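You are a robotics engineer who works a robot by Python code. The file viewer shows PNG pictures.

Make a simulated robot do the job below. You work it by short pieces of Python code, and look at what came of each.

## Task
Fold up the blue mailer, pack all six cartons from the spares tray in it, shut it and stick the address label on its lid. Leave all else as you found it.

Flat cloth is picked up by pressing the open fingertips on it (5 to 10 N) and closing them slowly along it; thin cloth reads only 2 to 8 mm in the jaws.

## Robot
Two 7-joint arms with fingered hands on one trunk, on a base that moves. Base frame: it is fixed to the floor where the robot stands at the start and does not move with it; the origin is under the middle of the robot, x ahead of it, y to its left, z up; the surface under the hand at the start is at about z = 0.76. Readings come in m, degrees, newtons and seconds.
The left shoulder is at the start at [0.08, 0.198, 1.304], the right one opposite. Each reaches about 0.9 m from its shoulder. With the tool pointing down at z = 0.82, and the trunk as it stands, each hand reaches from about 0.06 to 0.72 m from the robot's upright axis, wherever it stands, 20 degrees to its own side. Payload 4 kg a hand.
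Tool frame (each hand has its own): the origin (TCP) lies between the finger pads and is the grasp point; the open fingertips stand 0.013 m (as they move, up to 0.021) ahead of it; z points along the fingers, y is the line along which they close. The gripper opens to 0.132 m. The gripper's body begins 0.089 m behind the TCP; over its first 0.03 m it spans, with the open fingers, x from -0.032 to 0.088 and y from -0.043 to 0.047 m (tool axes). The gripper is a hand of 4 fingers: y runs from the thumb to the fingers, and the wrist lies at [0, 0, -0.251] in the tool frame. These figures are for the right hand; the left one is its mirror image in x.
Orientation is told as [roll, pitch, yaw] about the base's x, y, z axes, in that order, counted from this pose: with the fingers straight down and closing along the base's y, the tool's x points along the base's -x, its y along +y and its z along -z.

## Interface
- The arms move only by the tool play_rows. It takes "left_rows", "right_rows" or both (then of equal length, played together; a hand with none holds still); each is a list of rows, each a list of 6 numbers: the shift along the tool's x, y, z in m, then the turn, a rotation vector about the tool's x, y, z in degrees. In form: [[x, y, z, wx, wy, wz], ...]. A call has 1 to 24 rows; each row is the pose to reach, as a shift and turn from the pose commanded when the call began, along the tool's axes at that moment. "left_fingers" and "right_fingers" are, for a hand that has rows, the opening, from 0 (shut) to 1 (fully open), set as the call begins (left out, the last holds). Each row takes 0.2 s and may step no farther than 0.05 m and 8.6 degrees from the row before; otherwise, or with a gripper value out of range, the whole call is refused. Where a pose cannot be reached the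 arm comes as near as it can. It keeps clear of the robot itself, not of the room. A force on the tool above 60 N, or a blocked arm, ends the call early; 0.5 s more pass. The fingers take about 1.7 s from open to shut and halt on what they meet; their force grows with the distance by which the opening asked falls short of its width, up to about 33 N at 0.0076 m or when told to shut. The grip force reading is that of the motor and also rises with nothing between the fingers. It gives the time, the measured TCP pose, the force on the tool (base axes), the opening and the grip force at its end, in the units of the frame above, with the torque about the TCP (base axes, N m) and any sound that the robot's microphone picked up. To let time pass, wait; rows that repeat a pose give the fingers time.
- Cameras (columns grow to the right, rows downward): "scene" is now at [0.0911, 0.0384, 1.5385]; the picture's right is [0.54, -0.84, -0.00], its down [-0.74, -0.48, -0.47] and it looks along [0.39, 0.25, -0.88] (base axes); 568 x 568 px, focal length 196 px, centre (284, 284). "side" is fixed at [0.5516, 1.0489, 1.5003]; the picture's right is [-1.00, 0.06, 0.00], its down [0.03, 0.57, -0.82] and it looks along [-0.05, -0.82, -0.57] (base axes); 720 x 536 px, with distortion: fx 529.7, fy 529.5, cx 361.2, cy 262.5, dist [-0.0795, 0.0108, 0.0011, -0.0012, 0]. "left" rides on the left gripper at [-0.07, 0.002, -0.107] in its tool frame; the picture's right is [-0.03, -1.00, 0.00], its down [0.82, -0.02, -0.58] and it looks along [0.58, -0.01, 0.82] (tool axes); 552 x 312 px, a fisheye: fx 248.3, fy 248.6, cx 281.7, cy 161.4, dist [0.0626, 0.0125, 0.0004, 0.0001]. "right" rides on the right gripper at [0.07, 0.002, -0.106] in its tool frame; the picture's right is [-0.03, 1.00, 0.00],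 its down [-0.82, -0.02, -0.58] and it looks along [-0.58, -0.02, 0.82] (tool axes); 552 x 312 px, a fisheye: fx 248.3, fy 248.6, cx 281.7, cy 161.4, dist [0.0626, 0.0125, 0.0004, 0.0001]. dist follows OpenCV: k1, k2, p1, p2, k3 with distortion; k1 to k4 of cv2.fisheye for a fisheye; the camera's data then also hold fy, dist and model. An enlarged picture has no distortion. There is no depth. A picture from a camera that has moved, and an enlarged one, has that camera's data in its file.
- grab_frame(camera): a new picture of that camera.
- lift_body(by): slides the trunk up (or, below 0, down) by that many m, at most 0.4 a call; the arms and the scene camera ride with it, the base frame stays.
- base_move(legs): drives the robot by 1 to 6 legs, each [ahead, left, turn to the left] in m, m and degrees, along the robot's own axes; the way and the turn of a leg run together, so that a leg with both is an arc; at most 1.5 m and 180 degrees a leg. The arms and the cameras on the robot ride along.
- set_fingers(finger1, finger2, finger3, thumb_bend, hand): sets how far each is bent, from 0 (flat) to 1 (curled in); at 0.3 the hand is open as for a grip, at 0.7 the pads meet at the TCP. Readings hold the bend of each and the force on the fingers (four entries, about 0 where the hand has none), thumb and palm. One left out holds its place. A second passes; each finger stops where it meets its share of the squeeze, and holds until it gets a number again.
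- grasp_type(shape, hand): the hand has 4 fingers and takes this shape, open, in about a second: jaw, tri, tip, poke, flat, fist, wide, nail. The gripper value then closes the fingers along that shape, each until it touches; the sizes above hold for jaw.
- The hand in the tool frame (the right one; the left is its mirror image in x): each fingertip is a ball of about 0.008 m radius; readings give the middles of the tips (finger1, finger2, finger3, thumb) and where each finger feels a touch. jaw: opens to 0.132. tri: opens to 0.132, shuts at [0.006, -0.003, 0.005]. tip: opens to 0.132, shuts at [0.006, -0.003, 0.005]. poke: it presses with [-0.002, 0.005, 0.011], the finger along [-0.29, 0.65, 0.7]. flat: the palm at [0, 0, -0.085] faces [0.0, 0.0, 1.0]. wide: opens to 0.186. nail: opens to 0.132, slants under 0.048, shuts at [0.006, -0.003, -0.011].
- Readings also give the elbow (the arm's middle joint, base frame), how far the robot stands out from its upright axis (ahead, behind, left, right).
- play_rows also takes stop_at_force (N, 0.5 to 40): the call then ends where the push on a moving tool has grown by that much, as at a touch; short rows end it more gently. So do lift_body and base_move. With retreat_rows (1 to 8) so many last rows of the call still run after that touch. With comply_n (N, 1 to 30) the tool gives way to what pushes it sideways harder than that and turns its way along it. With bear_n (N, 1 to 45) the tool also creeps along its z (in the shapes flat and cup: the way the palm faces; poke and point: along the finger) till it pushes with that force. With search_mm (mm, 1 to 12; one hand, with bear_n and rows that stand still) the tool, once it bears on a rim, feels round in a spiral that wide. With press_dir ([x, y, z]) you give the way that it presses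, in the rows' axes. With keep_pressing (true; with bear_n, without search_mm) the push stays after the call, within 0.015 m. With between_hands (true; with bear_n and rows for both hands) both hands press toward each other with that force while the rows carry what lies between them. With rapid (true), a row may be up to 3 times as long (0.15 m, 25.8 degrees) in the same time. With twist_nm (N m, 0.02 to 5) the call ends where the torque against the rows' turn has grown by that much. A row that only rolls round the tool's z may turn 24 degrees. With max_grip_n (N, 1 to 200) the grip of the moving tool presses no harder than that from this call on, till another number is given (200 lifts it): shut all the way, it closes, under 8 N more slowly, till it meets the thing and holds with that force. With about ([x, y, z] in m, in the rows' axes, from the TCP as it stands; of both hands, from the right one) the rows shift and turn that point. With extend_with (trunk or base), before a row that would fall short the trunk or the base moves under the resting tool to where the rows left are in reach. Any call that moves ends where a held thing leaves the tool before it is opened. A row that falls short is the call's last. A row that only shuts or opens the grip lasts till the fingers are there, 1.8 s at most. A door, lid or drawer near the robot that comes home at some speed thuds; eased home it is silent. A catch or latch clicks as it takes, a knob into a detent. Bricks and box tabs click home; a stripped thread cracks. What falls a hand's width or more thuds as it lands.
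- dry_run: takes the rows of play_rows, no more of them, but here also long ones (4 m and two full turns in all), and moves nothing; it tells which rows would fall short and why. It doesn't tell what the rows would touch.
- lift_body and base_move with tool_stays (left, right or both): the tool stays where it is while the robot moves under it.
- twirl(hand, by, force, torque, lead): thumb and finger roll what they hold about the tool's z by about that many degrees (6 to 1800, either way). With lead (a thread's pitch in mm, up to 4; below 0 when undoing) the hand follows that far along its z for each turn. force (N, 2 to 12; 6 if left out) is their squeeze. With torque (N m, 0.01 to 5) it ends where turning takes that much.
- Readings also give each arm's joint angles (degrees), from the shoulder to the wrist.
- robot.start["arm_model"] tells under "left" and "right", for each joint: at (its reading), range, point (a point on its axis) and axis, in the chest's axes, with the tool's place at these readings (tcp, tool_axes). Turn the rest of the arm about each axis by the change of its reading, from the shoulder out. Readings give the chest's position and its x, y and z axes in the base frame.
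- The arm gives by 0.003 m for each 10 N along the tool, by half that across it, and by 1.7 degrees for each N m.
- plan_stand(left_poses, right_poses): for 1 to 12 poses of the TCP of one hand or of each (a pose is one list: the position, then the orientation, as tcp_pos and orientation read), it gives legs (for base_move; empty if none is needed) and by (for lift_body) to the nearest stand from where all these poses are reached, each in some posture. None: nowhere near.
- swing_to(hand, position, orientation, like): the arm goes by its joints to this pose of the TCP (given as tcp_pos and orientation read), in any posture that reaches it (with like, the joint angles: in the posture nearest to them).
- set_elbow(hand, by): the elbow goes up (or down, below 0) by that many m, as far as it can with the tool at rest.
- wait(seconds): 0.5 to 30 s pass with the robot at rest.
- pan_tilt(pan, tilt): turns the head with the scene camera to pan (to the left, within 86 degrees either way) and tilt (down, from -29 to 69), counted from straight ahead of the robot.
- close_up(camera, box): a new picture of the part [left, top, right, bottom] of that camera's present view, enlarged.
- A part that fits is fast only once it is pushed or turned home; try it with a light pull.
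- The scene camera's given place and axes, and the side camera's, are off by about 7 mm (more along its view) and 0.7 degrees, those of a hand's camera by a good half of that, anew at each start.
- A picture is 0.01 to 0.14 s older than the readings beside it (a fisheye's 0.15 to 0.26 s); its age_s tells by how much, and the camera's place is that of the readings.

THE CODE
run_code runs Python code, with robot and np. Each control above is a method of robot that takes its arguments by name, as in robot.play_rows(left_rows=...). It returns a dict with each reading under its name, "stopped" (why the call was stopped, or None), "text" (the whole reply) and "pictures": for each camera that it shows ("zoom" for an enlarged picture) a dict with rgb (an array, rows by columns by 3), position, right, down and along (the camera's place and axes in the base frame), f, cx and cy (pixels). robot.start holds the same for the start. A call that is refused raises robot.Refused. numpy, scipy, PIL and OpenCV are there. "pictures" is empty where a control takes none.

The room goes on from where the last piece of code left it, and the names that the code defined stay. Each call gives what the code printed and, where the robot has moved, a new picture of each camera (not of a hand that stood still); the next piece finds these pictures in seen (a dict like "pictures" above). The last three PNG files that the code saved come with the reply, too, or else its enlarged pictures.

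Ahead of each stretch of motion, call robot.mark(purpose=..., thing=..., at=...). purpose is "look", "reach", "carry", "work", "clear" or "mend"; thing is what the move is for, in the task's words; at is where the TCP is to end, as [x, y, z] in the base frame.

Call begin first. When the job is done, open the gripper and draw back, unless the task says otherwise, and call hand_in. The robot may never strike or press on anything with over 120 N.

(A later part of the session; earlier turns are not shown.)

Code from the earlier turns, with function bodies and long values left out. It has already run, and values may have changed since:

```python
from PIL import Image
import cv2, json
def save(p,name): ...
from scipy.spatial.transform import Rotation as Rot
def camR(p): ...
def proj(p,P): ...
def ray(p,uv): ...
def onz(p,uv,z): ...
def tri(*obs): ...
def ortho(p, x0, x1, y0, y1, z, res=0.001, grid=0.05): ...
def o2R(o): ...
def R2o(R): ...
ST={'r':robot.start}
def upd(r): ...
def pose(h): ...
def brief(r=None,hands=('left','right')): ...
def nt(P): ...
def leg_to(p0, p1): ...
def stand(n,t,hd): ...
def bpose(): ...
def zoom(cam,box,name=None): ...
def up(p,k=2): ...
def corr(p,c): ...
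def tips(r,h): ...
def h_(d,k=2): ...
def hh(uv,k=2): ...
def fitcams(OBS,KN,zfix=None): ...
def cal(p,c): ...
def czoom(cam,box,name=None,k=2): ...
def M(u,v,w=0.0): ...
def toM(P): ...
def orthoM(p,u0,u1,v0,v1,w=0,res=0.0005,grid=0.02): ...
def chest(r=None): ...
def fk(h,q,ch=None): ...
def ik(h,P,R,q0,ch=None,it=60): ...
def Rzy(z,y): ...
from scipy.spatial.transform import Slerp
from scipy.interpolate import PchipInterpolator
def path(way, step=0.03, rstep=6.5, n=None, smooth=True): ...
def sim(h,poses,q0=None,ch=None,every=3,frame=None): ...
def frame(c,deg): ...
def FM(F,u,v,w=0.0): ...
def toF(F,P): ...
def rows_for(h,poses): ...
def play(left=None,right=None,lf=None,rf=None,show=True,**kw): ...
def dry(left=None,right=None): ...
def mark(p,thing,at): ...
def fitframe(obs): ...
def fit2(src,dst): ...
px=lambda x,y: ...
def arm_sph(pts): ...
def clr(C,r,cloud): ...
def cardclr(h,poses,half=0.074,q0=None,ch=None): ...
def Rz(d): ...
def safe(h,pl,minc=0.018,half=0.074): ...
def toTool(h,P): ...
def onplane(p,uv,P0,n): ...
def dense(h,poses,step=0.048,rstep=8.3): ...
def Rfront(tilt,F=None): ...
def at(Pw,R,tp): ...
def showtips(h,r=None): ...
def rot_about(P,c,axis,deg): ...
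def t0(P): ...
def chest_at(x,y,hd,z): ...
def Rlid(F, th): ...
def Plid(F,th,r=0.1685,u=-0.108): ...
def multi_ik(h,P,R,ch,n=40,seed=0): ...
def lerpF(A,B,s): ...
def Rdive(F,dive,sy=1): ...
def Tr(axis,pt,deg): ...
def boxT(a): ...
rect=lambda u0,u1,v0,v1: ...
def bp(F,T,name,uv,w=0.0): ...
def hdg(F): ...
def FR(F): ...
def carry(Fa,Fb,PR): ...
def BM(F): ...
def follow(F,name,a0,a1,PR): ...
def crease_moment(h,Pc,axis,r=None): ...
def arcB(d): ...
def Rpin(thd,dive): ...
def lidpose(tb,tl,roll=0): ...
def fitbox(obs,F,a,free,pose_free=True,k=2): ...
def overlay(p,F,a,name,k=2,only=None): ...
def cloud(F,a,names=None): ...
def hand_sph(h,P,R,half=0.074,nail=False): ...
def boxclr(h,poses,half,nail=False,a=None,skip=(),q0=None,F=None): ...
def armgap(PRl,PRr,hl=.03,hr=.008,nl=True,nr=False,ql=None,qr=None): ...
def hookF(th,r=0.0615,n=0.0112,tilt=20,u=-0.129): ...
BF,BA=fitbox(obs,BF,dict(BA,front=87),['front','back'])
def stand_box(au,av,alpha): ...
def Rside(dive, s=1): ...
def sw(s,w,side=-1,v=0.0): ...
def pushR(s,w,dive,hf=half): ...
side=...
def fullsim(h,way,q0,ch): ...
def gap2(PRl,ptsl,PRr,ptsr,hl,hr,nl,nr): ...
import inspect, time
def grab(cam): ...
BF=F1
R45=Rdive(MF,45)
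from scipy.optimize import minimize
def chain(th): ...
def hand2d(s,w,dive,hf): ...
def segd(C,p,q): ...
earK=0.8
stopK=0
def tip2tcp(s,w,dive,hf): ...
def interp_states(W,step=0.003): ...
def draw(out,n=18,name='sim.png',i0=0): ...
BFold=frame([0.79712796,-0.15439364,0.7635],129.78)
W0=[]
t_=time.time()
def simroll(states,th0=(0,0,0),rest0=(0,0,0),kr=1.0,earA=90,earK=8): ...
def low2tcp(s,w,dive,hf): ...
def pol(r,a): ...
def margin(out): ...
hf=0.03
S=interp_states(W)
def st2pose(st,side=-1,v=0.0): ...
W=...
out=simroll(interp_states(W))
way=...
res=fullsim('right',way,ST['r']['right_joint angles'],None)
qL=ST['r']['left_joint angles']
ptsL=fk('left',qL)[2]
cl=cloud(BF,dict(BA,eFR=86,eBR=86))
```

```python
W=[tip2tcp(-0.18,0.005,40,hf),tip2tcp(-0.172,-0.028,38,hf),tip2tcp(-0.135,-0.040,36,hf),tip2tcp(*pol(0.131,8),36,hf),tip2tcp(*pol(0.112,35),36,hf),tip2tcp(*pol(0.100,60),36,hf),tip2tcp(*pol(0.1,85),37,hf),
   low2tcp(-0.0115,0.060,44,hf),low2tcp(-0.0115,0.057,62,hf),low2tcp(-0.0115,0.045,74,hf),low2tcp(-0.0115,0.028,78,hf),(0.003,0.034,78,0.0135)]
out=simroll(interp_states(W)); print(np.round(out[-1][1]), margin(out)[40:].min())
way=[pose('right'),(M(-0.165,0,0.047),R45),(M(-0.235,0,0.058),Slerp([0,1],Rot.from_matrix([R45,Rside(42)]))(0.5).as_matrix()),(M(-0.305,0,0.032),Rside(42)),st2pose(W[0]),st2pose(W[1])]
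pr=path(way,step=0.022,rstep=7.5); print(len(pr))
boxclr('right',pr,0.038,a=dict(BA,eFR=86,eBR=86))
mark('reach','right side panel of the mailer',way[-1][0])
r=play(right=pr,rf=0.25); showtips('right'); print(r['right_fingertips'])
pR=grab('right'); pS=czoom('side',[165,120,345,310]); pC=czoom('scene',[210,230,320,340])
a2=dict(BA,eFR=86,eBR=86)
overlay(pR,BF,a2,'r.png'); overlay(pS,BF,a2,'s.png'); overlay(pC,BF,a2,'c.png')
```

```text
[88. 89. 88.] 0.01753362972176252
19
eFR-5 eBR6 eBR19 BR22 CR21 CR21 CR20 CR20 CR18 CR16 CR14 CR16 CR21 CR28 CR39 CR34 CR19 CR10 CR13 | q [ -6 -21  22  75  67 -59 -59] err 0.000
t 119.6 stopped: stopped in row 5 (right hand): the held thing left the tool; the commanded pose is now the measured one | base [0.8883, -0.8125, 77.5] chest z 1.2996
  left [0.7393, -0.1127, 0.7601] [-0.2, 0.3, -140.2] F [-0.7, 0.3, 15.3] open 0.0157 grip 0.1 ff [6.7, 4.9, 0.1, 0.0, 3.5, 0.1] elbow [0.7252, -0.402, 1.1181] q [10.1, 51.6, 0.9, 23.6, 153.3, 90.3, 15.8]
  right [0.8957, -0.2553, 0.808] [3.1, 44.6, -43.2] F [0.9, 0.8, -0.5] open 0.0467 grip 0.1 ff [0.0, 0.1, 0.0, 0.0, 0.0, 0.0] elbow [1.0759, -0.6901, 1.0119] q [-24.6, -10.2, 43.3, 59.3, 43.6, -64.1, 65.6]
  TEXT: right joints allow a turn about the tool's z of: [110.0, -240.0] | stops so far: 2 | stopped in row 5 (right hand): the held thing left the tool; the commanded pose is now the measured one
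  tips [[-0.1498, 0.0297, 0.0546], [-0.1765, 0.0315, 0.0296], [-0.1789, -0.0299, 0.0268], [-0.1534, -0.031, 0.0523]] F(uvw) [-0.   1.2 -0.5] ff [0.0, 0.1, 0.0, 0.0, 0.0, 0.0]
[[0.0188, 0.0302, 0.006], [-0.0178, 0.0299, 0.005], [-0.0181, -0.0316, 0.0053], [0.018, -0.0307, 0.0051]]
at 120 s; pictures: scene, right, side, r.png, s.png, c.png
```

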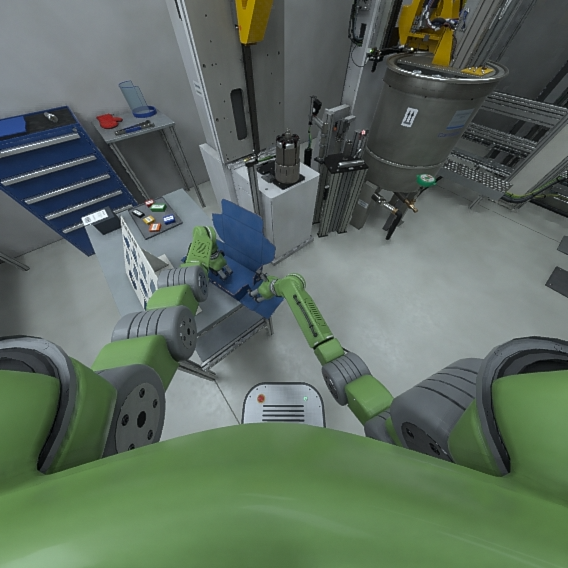

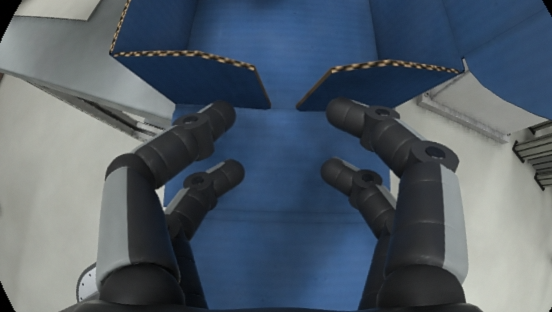

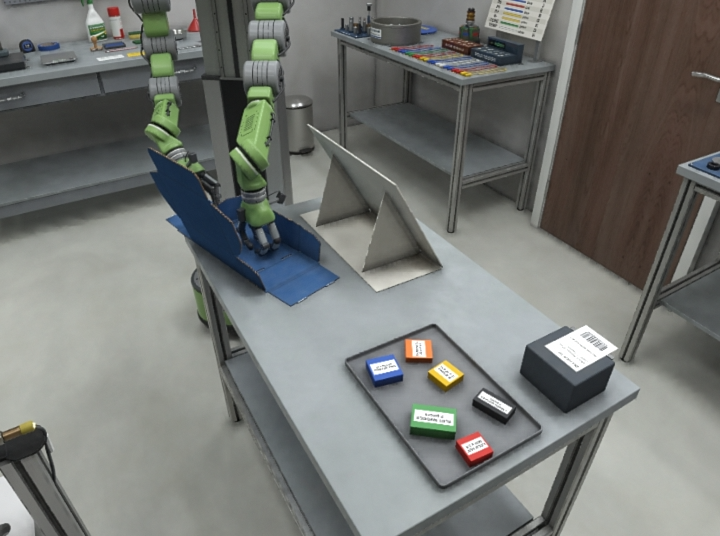

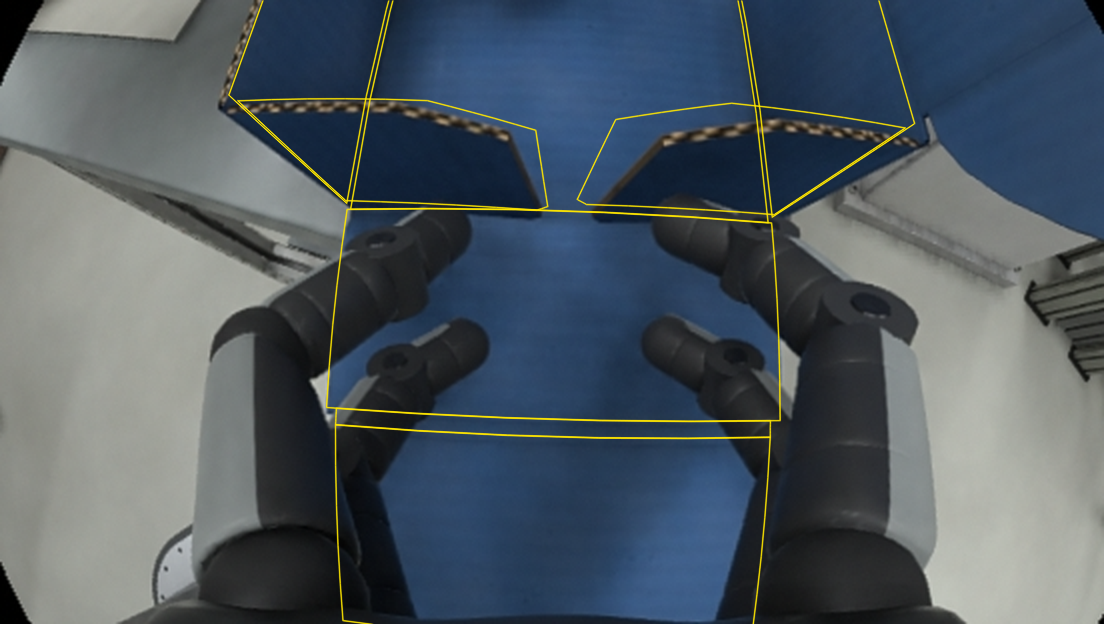

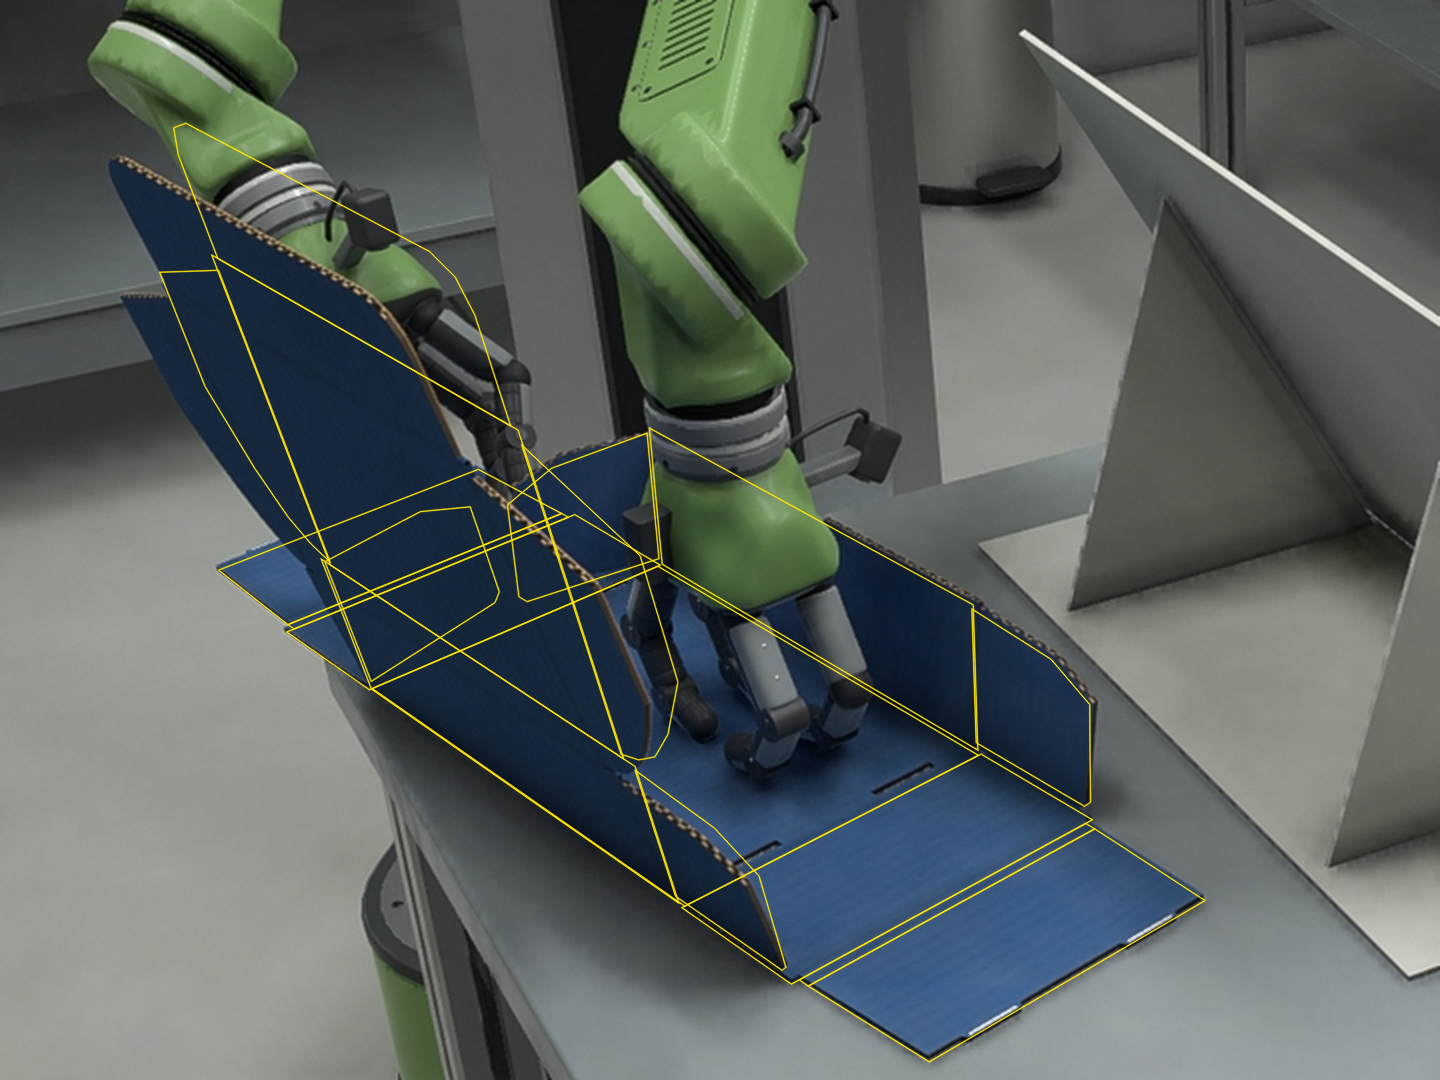

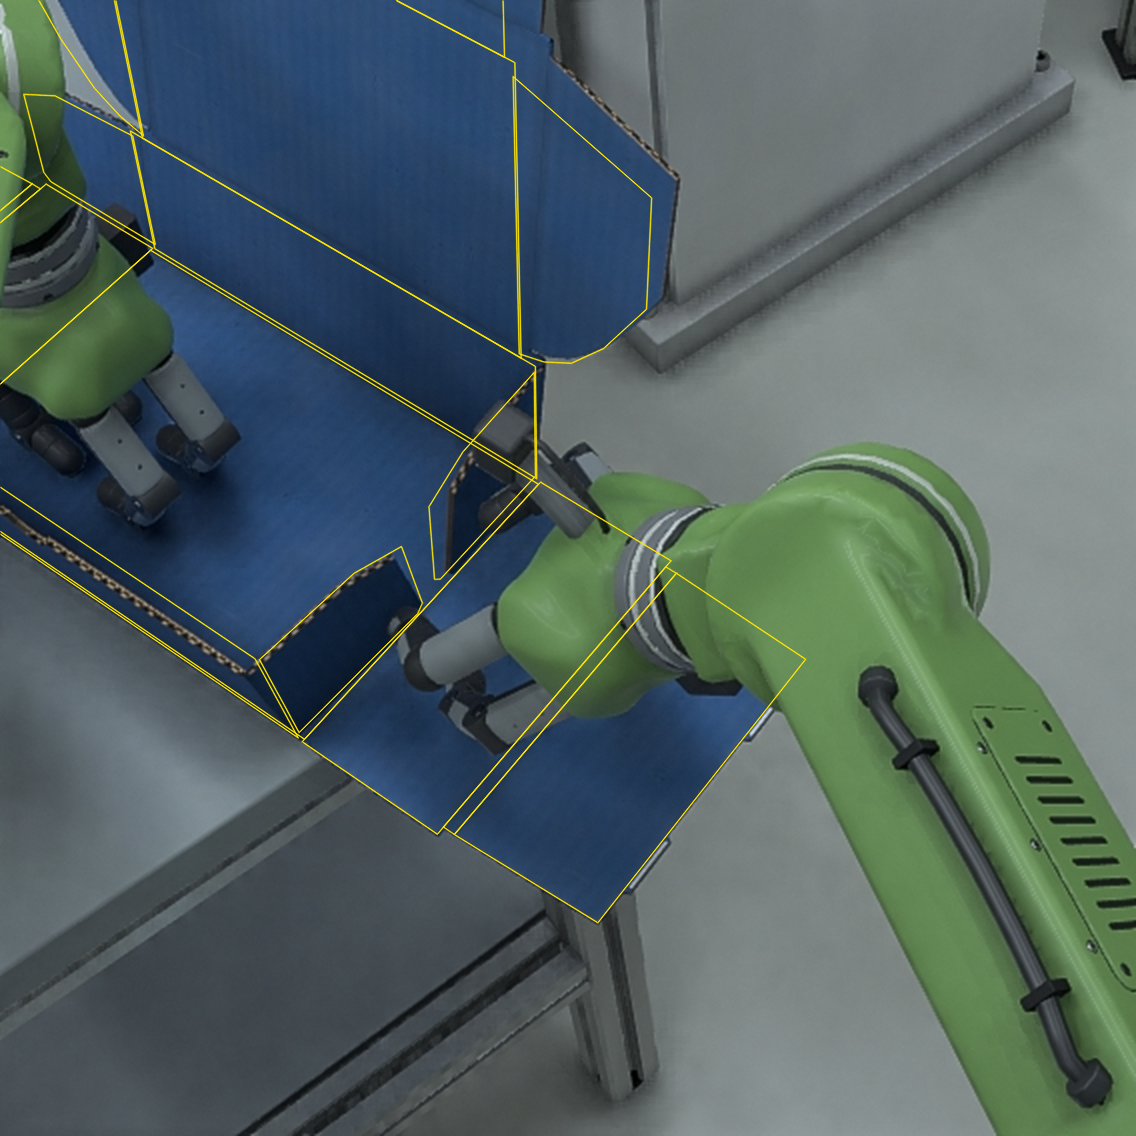

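```python
obs=[(pS,(1097,701),'eFL',(0.2,-0.139)),(pS,(748,882),'eBL',(0.2,0.139)),(pS,(122,297),'dR',(-0.181,0.287)),
(pR,(510,138),'eFR',(-0.2,-0.139)),(pR,(228,112),'eFR',(-0.122,-0.1545)),(pR,(663,140),'eBR',(-0.2,0.139)),(pR,(918,142),'eBR',(-0.122,0.1545)),(pC,(678,177),'dR',(-0.181,0.287))]
_,BA=fitbox(obs,BF,a2,['front','back','eFR','eBR','lid'],pose_free=False)
way=[pose('right')]+way[2:]
pr=path(way,step=0.022,rstep=7.5); print(len(pr))
boxclr('right',pr,0.03)
mark('reach','right side panel of the mailer',way[-1][0])
r=play(right=pr); showtips('right'); print(r['right_fingertips'])
pR=grab('right'); pS=czoom('side',[165,120,345,310]); pC=czoom('scene',[210,230,320,340])
overlay(pR,BF,BA,'r.png'); overlay(pC,BF,BA,'c.png')
```

```text
centre(M0) [-0.1532  0.0209] hdg 132.4 {'front': np.float64(83.2), 'back': np.float64(75.8), 'eFR': np.float64(81.9), 'eBR': np.float64(79.1), 'lid': np.float64(1.4)} res mm [0.5 1.1 2.4 0.6 3.2 1.  2.9 1.5]
16
eBR15 eBR23 CR24 CR24 CR24 CR23 CR21 CR18 CR17 CR21 CR25 CR34 CR30 CR19 CR16 CR19 | q [ -6 -21  23  75  67 -59 -59] err 0.000
t 124.0 stopped: None | base [0.8883, -0.8125, 77.5] chest z 1.298
  left [0.7405, -0.1143, 0.7594] [-0.2, 0.3, -140.2] F [-2.1, 2.4, 14.5] open 0.0153 grip 0.1 ff [7.7, 4.0, 0.3, 0.1, 2.2, 0.0] elbow [0.7264, -0.4057, 1.1203] q [10.1, 51.7, 0.8, 23.6, 153.4, 90.1, 15.9]
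  right [0.9978, -0.3669, 0.7128] [52.1, 0.0, 42.3] F [-0.3, 0.6, -0.1] open 0.0468 grip 0.0 ff [0.1, 0.0, 0.1, 0.0, 0.0, 0.1] elbow [1.0938, -0.7993, 0.9738] q [-5.5, -21.7, 23.0, 74.9, 67.4, -58.5, -59.4]
  TEXT: right joints allow a turn about the tool's z of: [260.0, -110.0] | stops so far: 2
  tips [[-0.2965, -0.0179, -0.0306], [-0.297, 0.018, -0.0299], [-0.3351, 0.0189, -0.0789], [-0.3346, -0.0172, -0.0781]] F(uvw) [ 0.6  0.2 -0.1] ff [0.1, 0.0, 0.1, 0.0, 0.0, 0.1]
[[0.0188, 0.0302, 0.006], [-0.0171, 0.0304, 0.0052], [-0.0181, -0.0316, 0.0053], [0.018, -0.0307, 0.0051]]
at 124 s; pictures: scene, right, side, r.png, c.png
```

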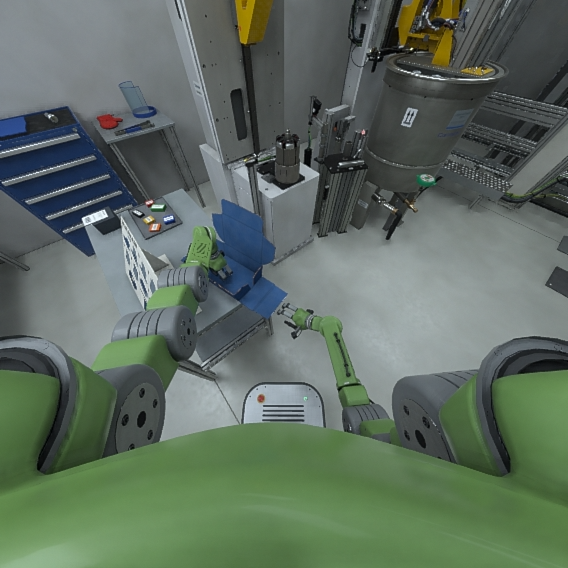

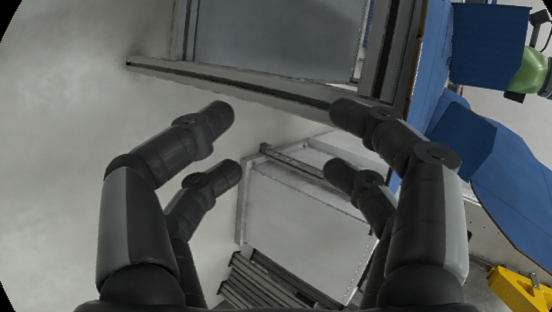

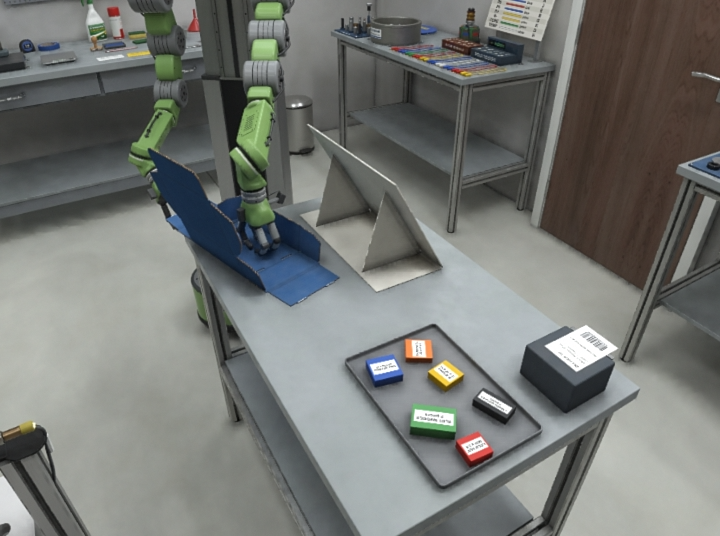

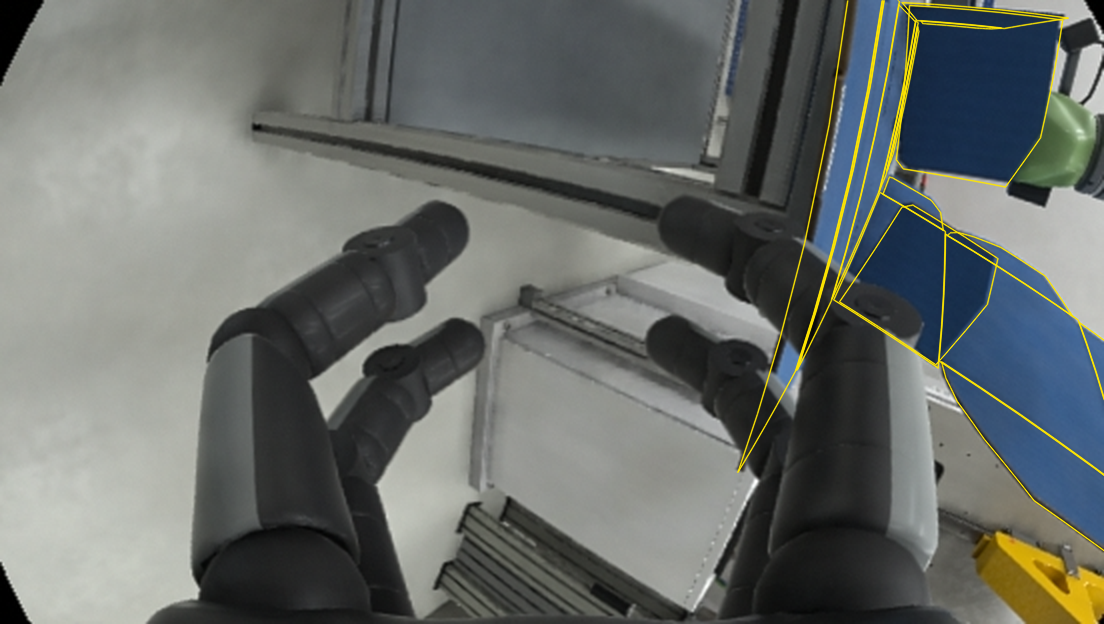

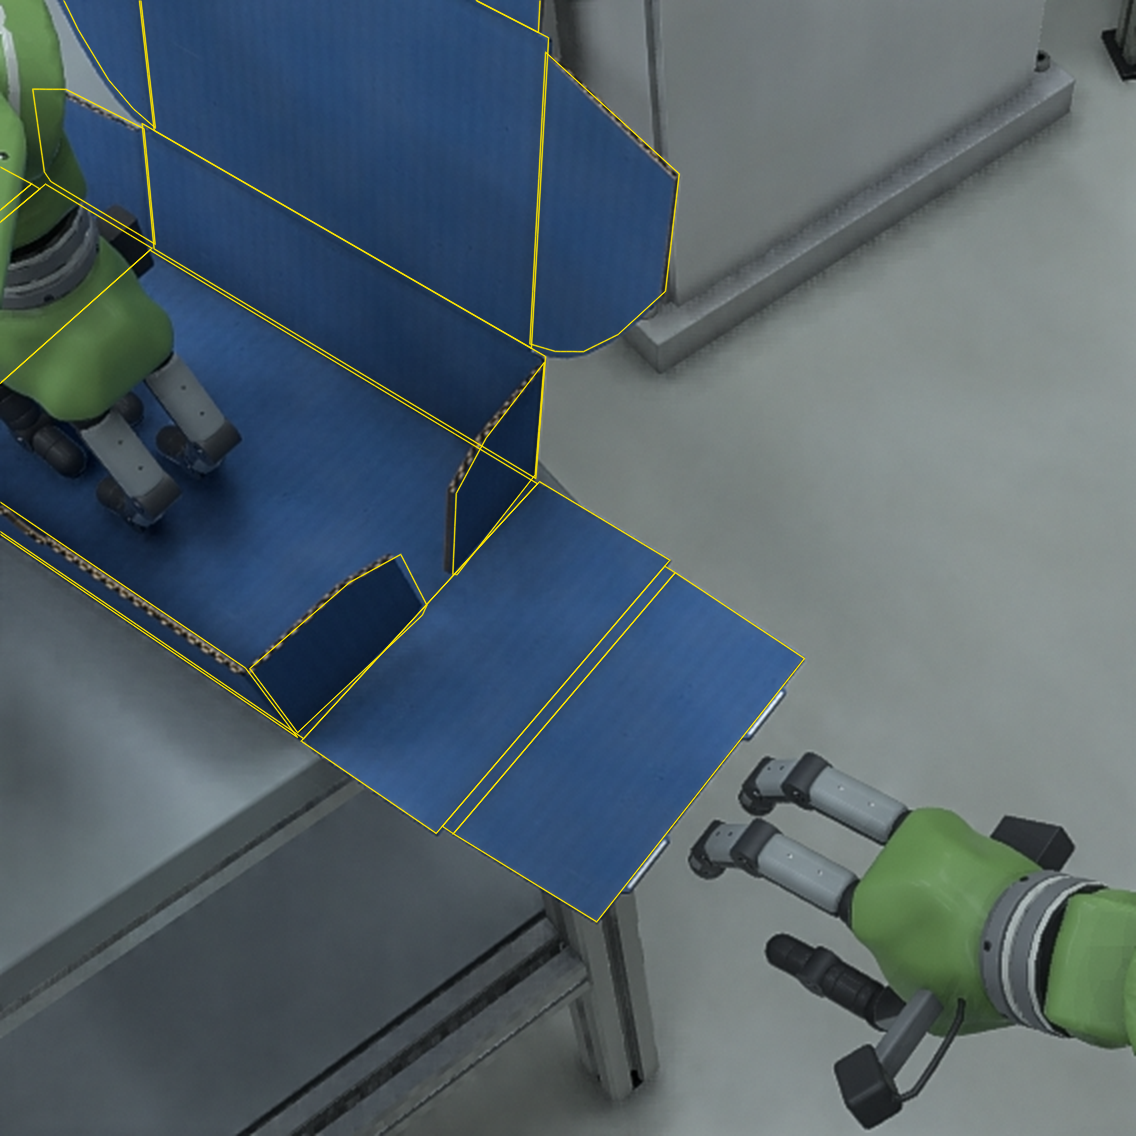

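```python
def stpath(W,step=0.016,rstep=6.5):
    W=np.array(W,float); d=[max(np.linalg.norm(b[:2]-a[:2])/step,abs(b[2]-a[2])/rstep,0.3) for a,b in zip(W[:-1],W[1:])]
    s=np.r_[0,np.cumsum(d)]; ss=np.linspace(0,s[-1],int(np.ceil(s[-1]))+1)[1:]; return PchipInterpolator(s,W)(ss)
pr=[st2pose(s) for s in stpath(W[1:8],0.018)]; print(len(pr))
mark('work','fold the right side wall up',pr[-1][0])
r=play(right=pr); showtips('right'); showtips('left')
pR=grab('right'); pS=czoom('side',[165,120,345,310]); pC=czoom('scene',[210,230,320,340])
a3=dict(BA,AR=88,BR=35,CR=31,eFR=90,eBR=90)
overlay(pR,BF,a3,'r.png'); overlay(pC,BF,a3,'c.png'); overlay(pS,BF,a3,'s.png')
```

```text
16
t 127.6 stopped: None | base [0.8883, -0.8125, 77.5] chest z 1.2981
  left [0.7402, -0.1139, 0.7597] [-0.2, 0.3, -140.2] F [-1.4, 3.7, 14.4] open 0.0152 grip 0.1 ff [7.4, 4.8, 0.0, 0.0, 2.3, 0.0] elbow [0.7264, -0.4057, 1.1203] q [10.1, 51.5, 1.0, 23.7, 153.4, 90.3, 15.8]
  right [0.8613, -0.2194, 0.8551] [46.5, 0.0, 42.4] F [1.2, -2.0, 1.1] open 0.0471 grip 0.1 ff [0.7, 2.3, 0.0, 0.0, 0.0, 0.0] elbow [1.0627, -0.6496, 1.0192] q [-27.7, 0.3, 36.7, 61.7, 42.0, -67.9, -14.0]
  TEXT: right joints allow a turn about the tool's z of: [190.0, -160.0] | stops so far: 2
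  tips [[-0.0937, -0.0188, 0.1109], [-0.0941, 0.0165, 0.1101], [-0.1367, 0.0175, 0.065], [-0.1363, -0.0186, 0.0658]] F(uvw) [-2.3 -0.5  1.1] ff [0.7, 2.3, 0.0, 0.0, 0.0, 0.0]
  touch [[0.0177, 0.0322, 0.0147], [-0.0184, 0.0309, 0.0142], None, None]
  tips [[0.0261, -0.0384, 0.0066], [0.0244, -0.0015, 0.0064], [0.0561, -0.001, 0.0075], [0.0559, -0.0379, 0.0067]] F(uvw) [ 3.7  1.5 14.4] ff [7.4, 4.8, 0.0, 0.0, 2.3, 0.0]
  touch [[-0.0195, 0.0138, -0.0026], [0.0187, 0.014, -0.0024], None, [-0.0181, -0.0135, -0.0031]]
at 128 s; pictures: scene, right, side, r.png, c.png, s.png
```

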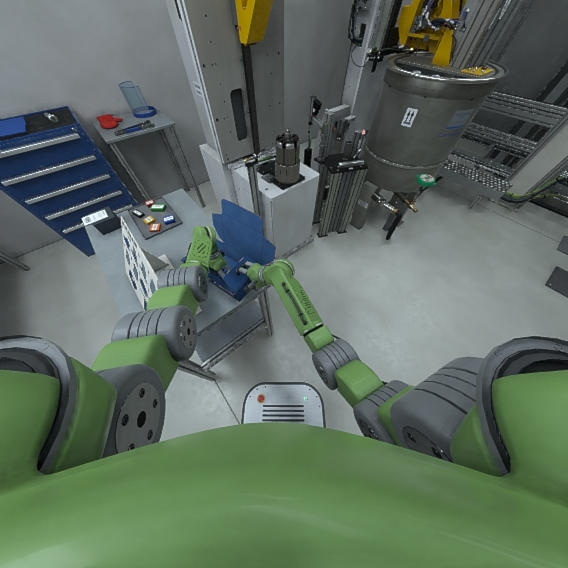

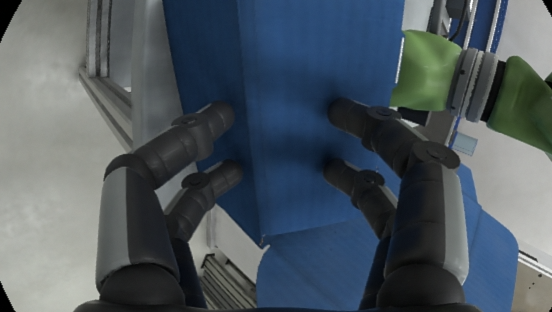

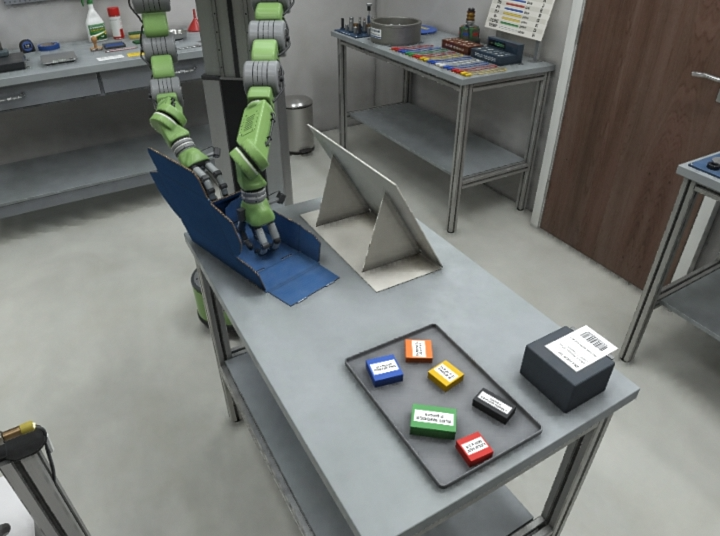

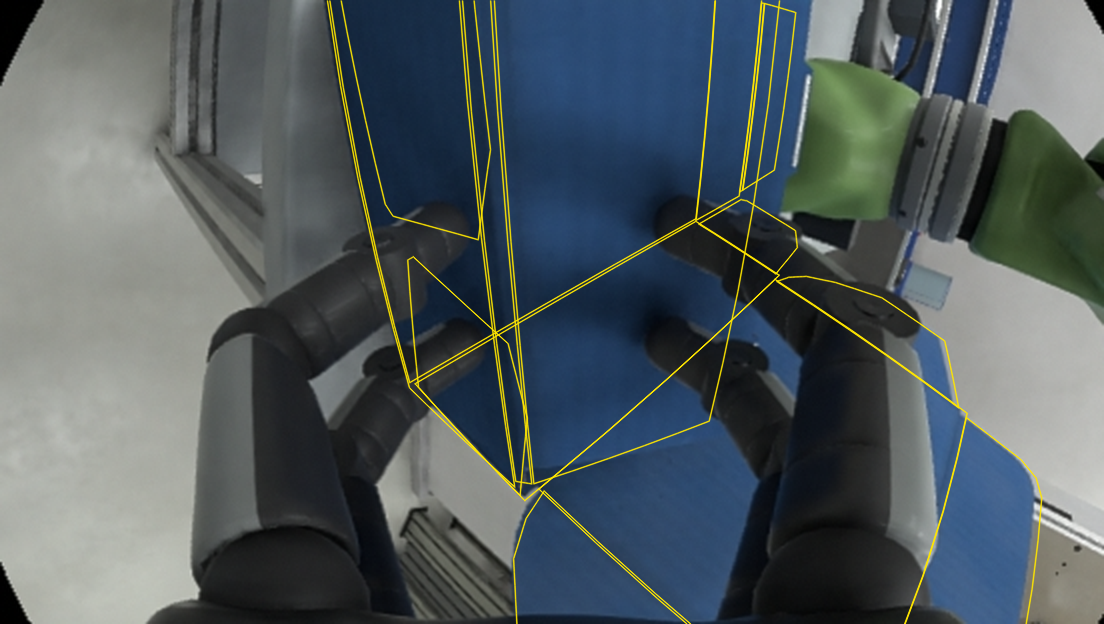

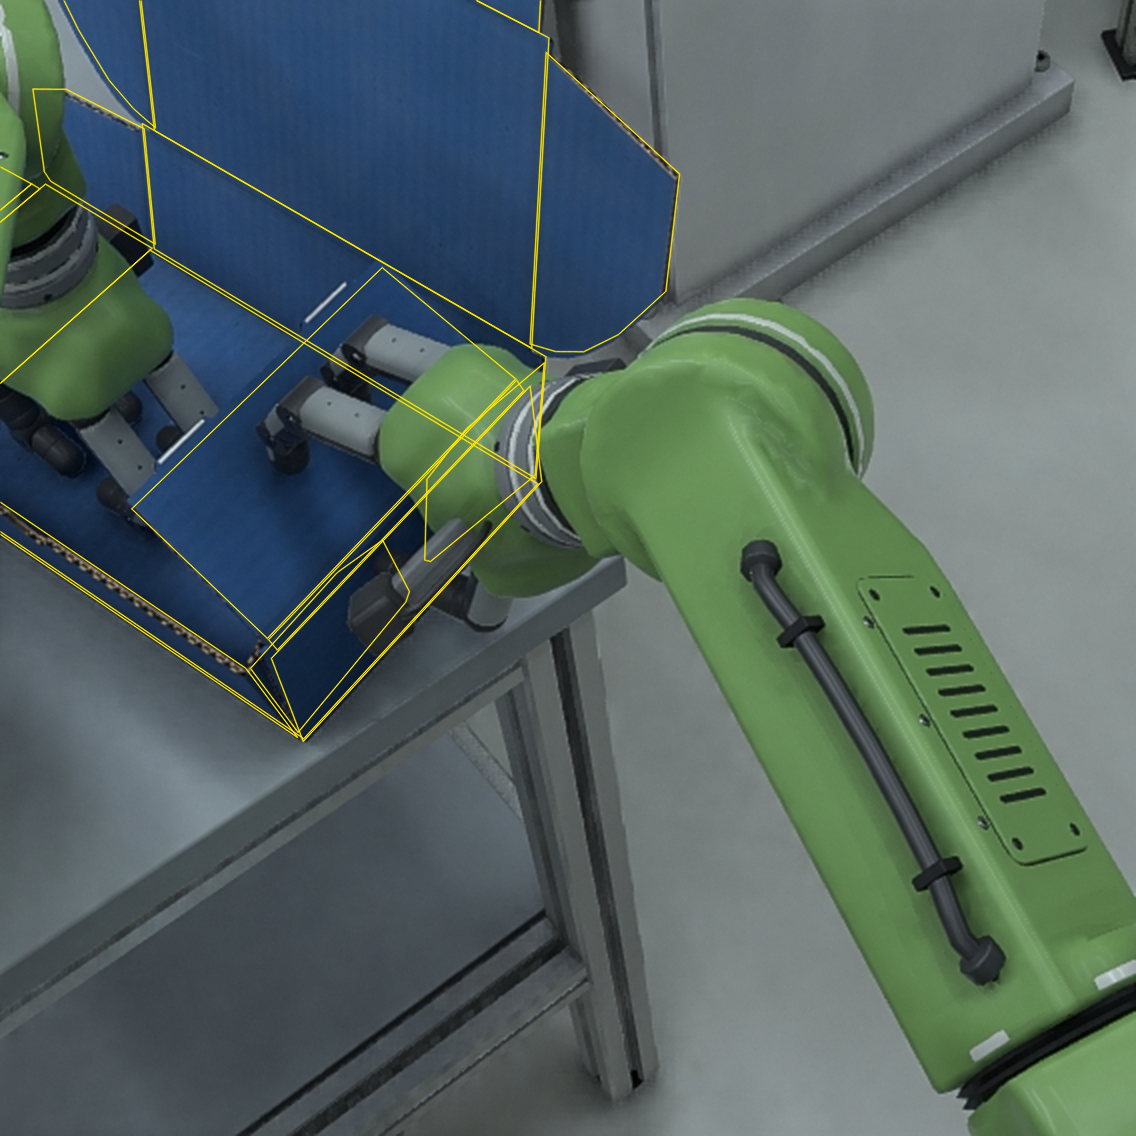

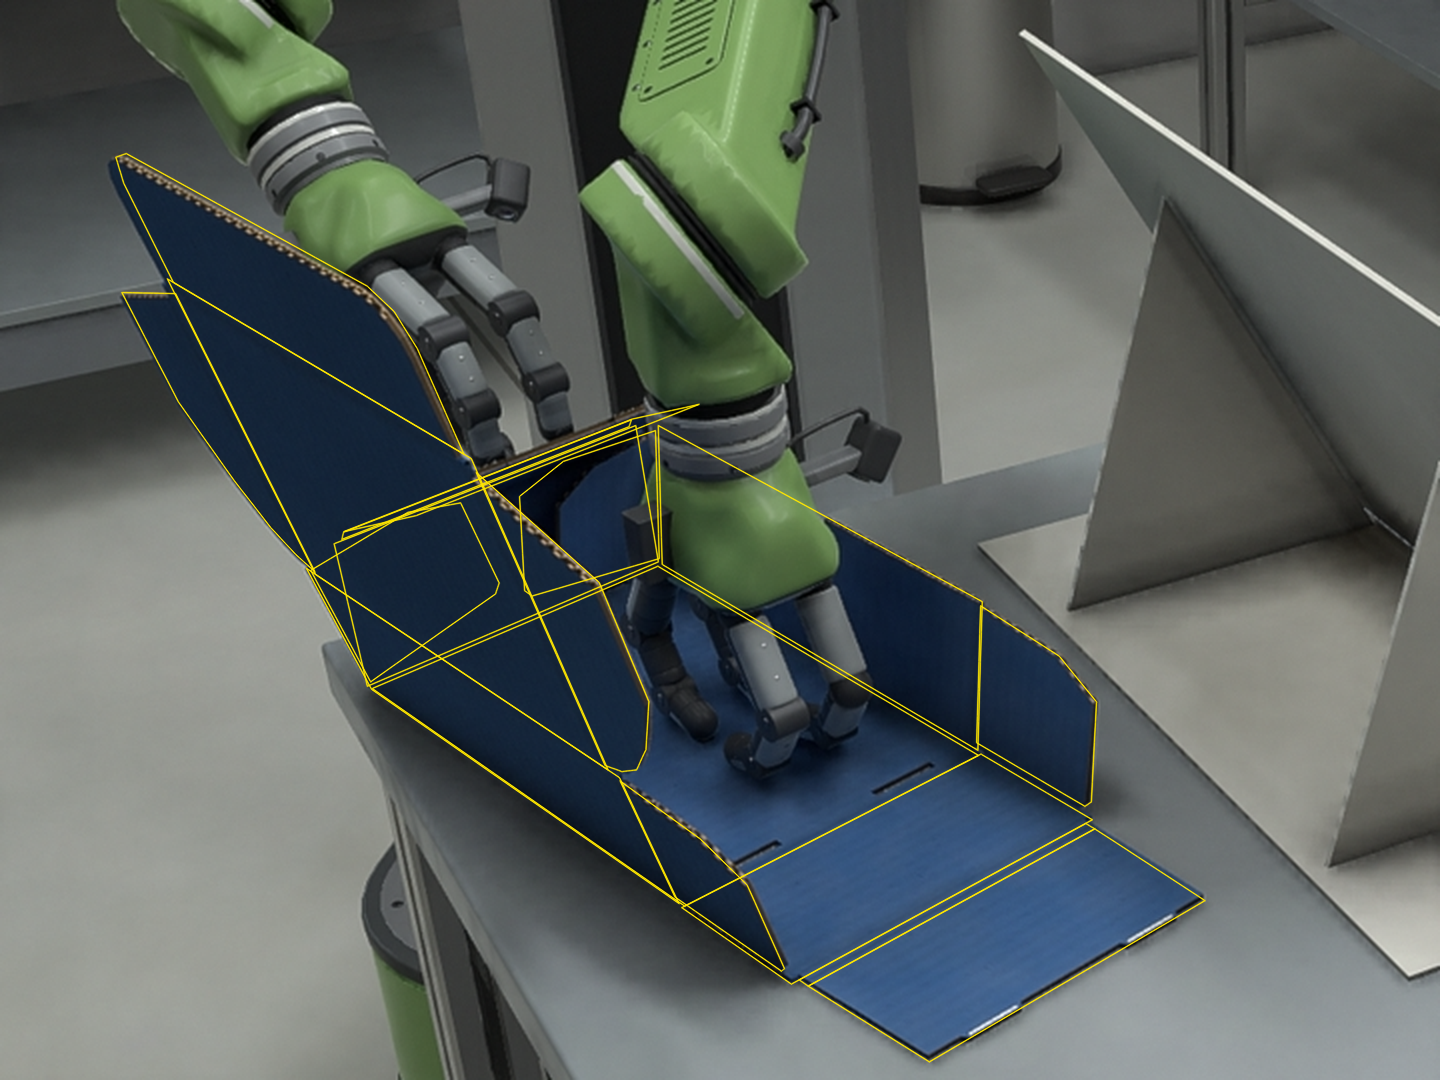

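```python
pS2=czoom('side',[215,160,275,215]); up(pS2,2).save('s0.png')
pL=robot.grab_frame(camera='left')['pictures']['left']; up(pL,2).save('l.png')
pC2=czoom('scene',[215,255,265,305]); up(pC2,2).save('c.png')
```

```text
at 128 s; pictures: s0.png, l.png, c.png
```

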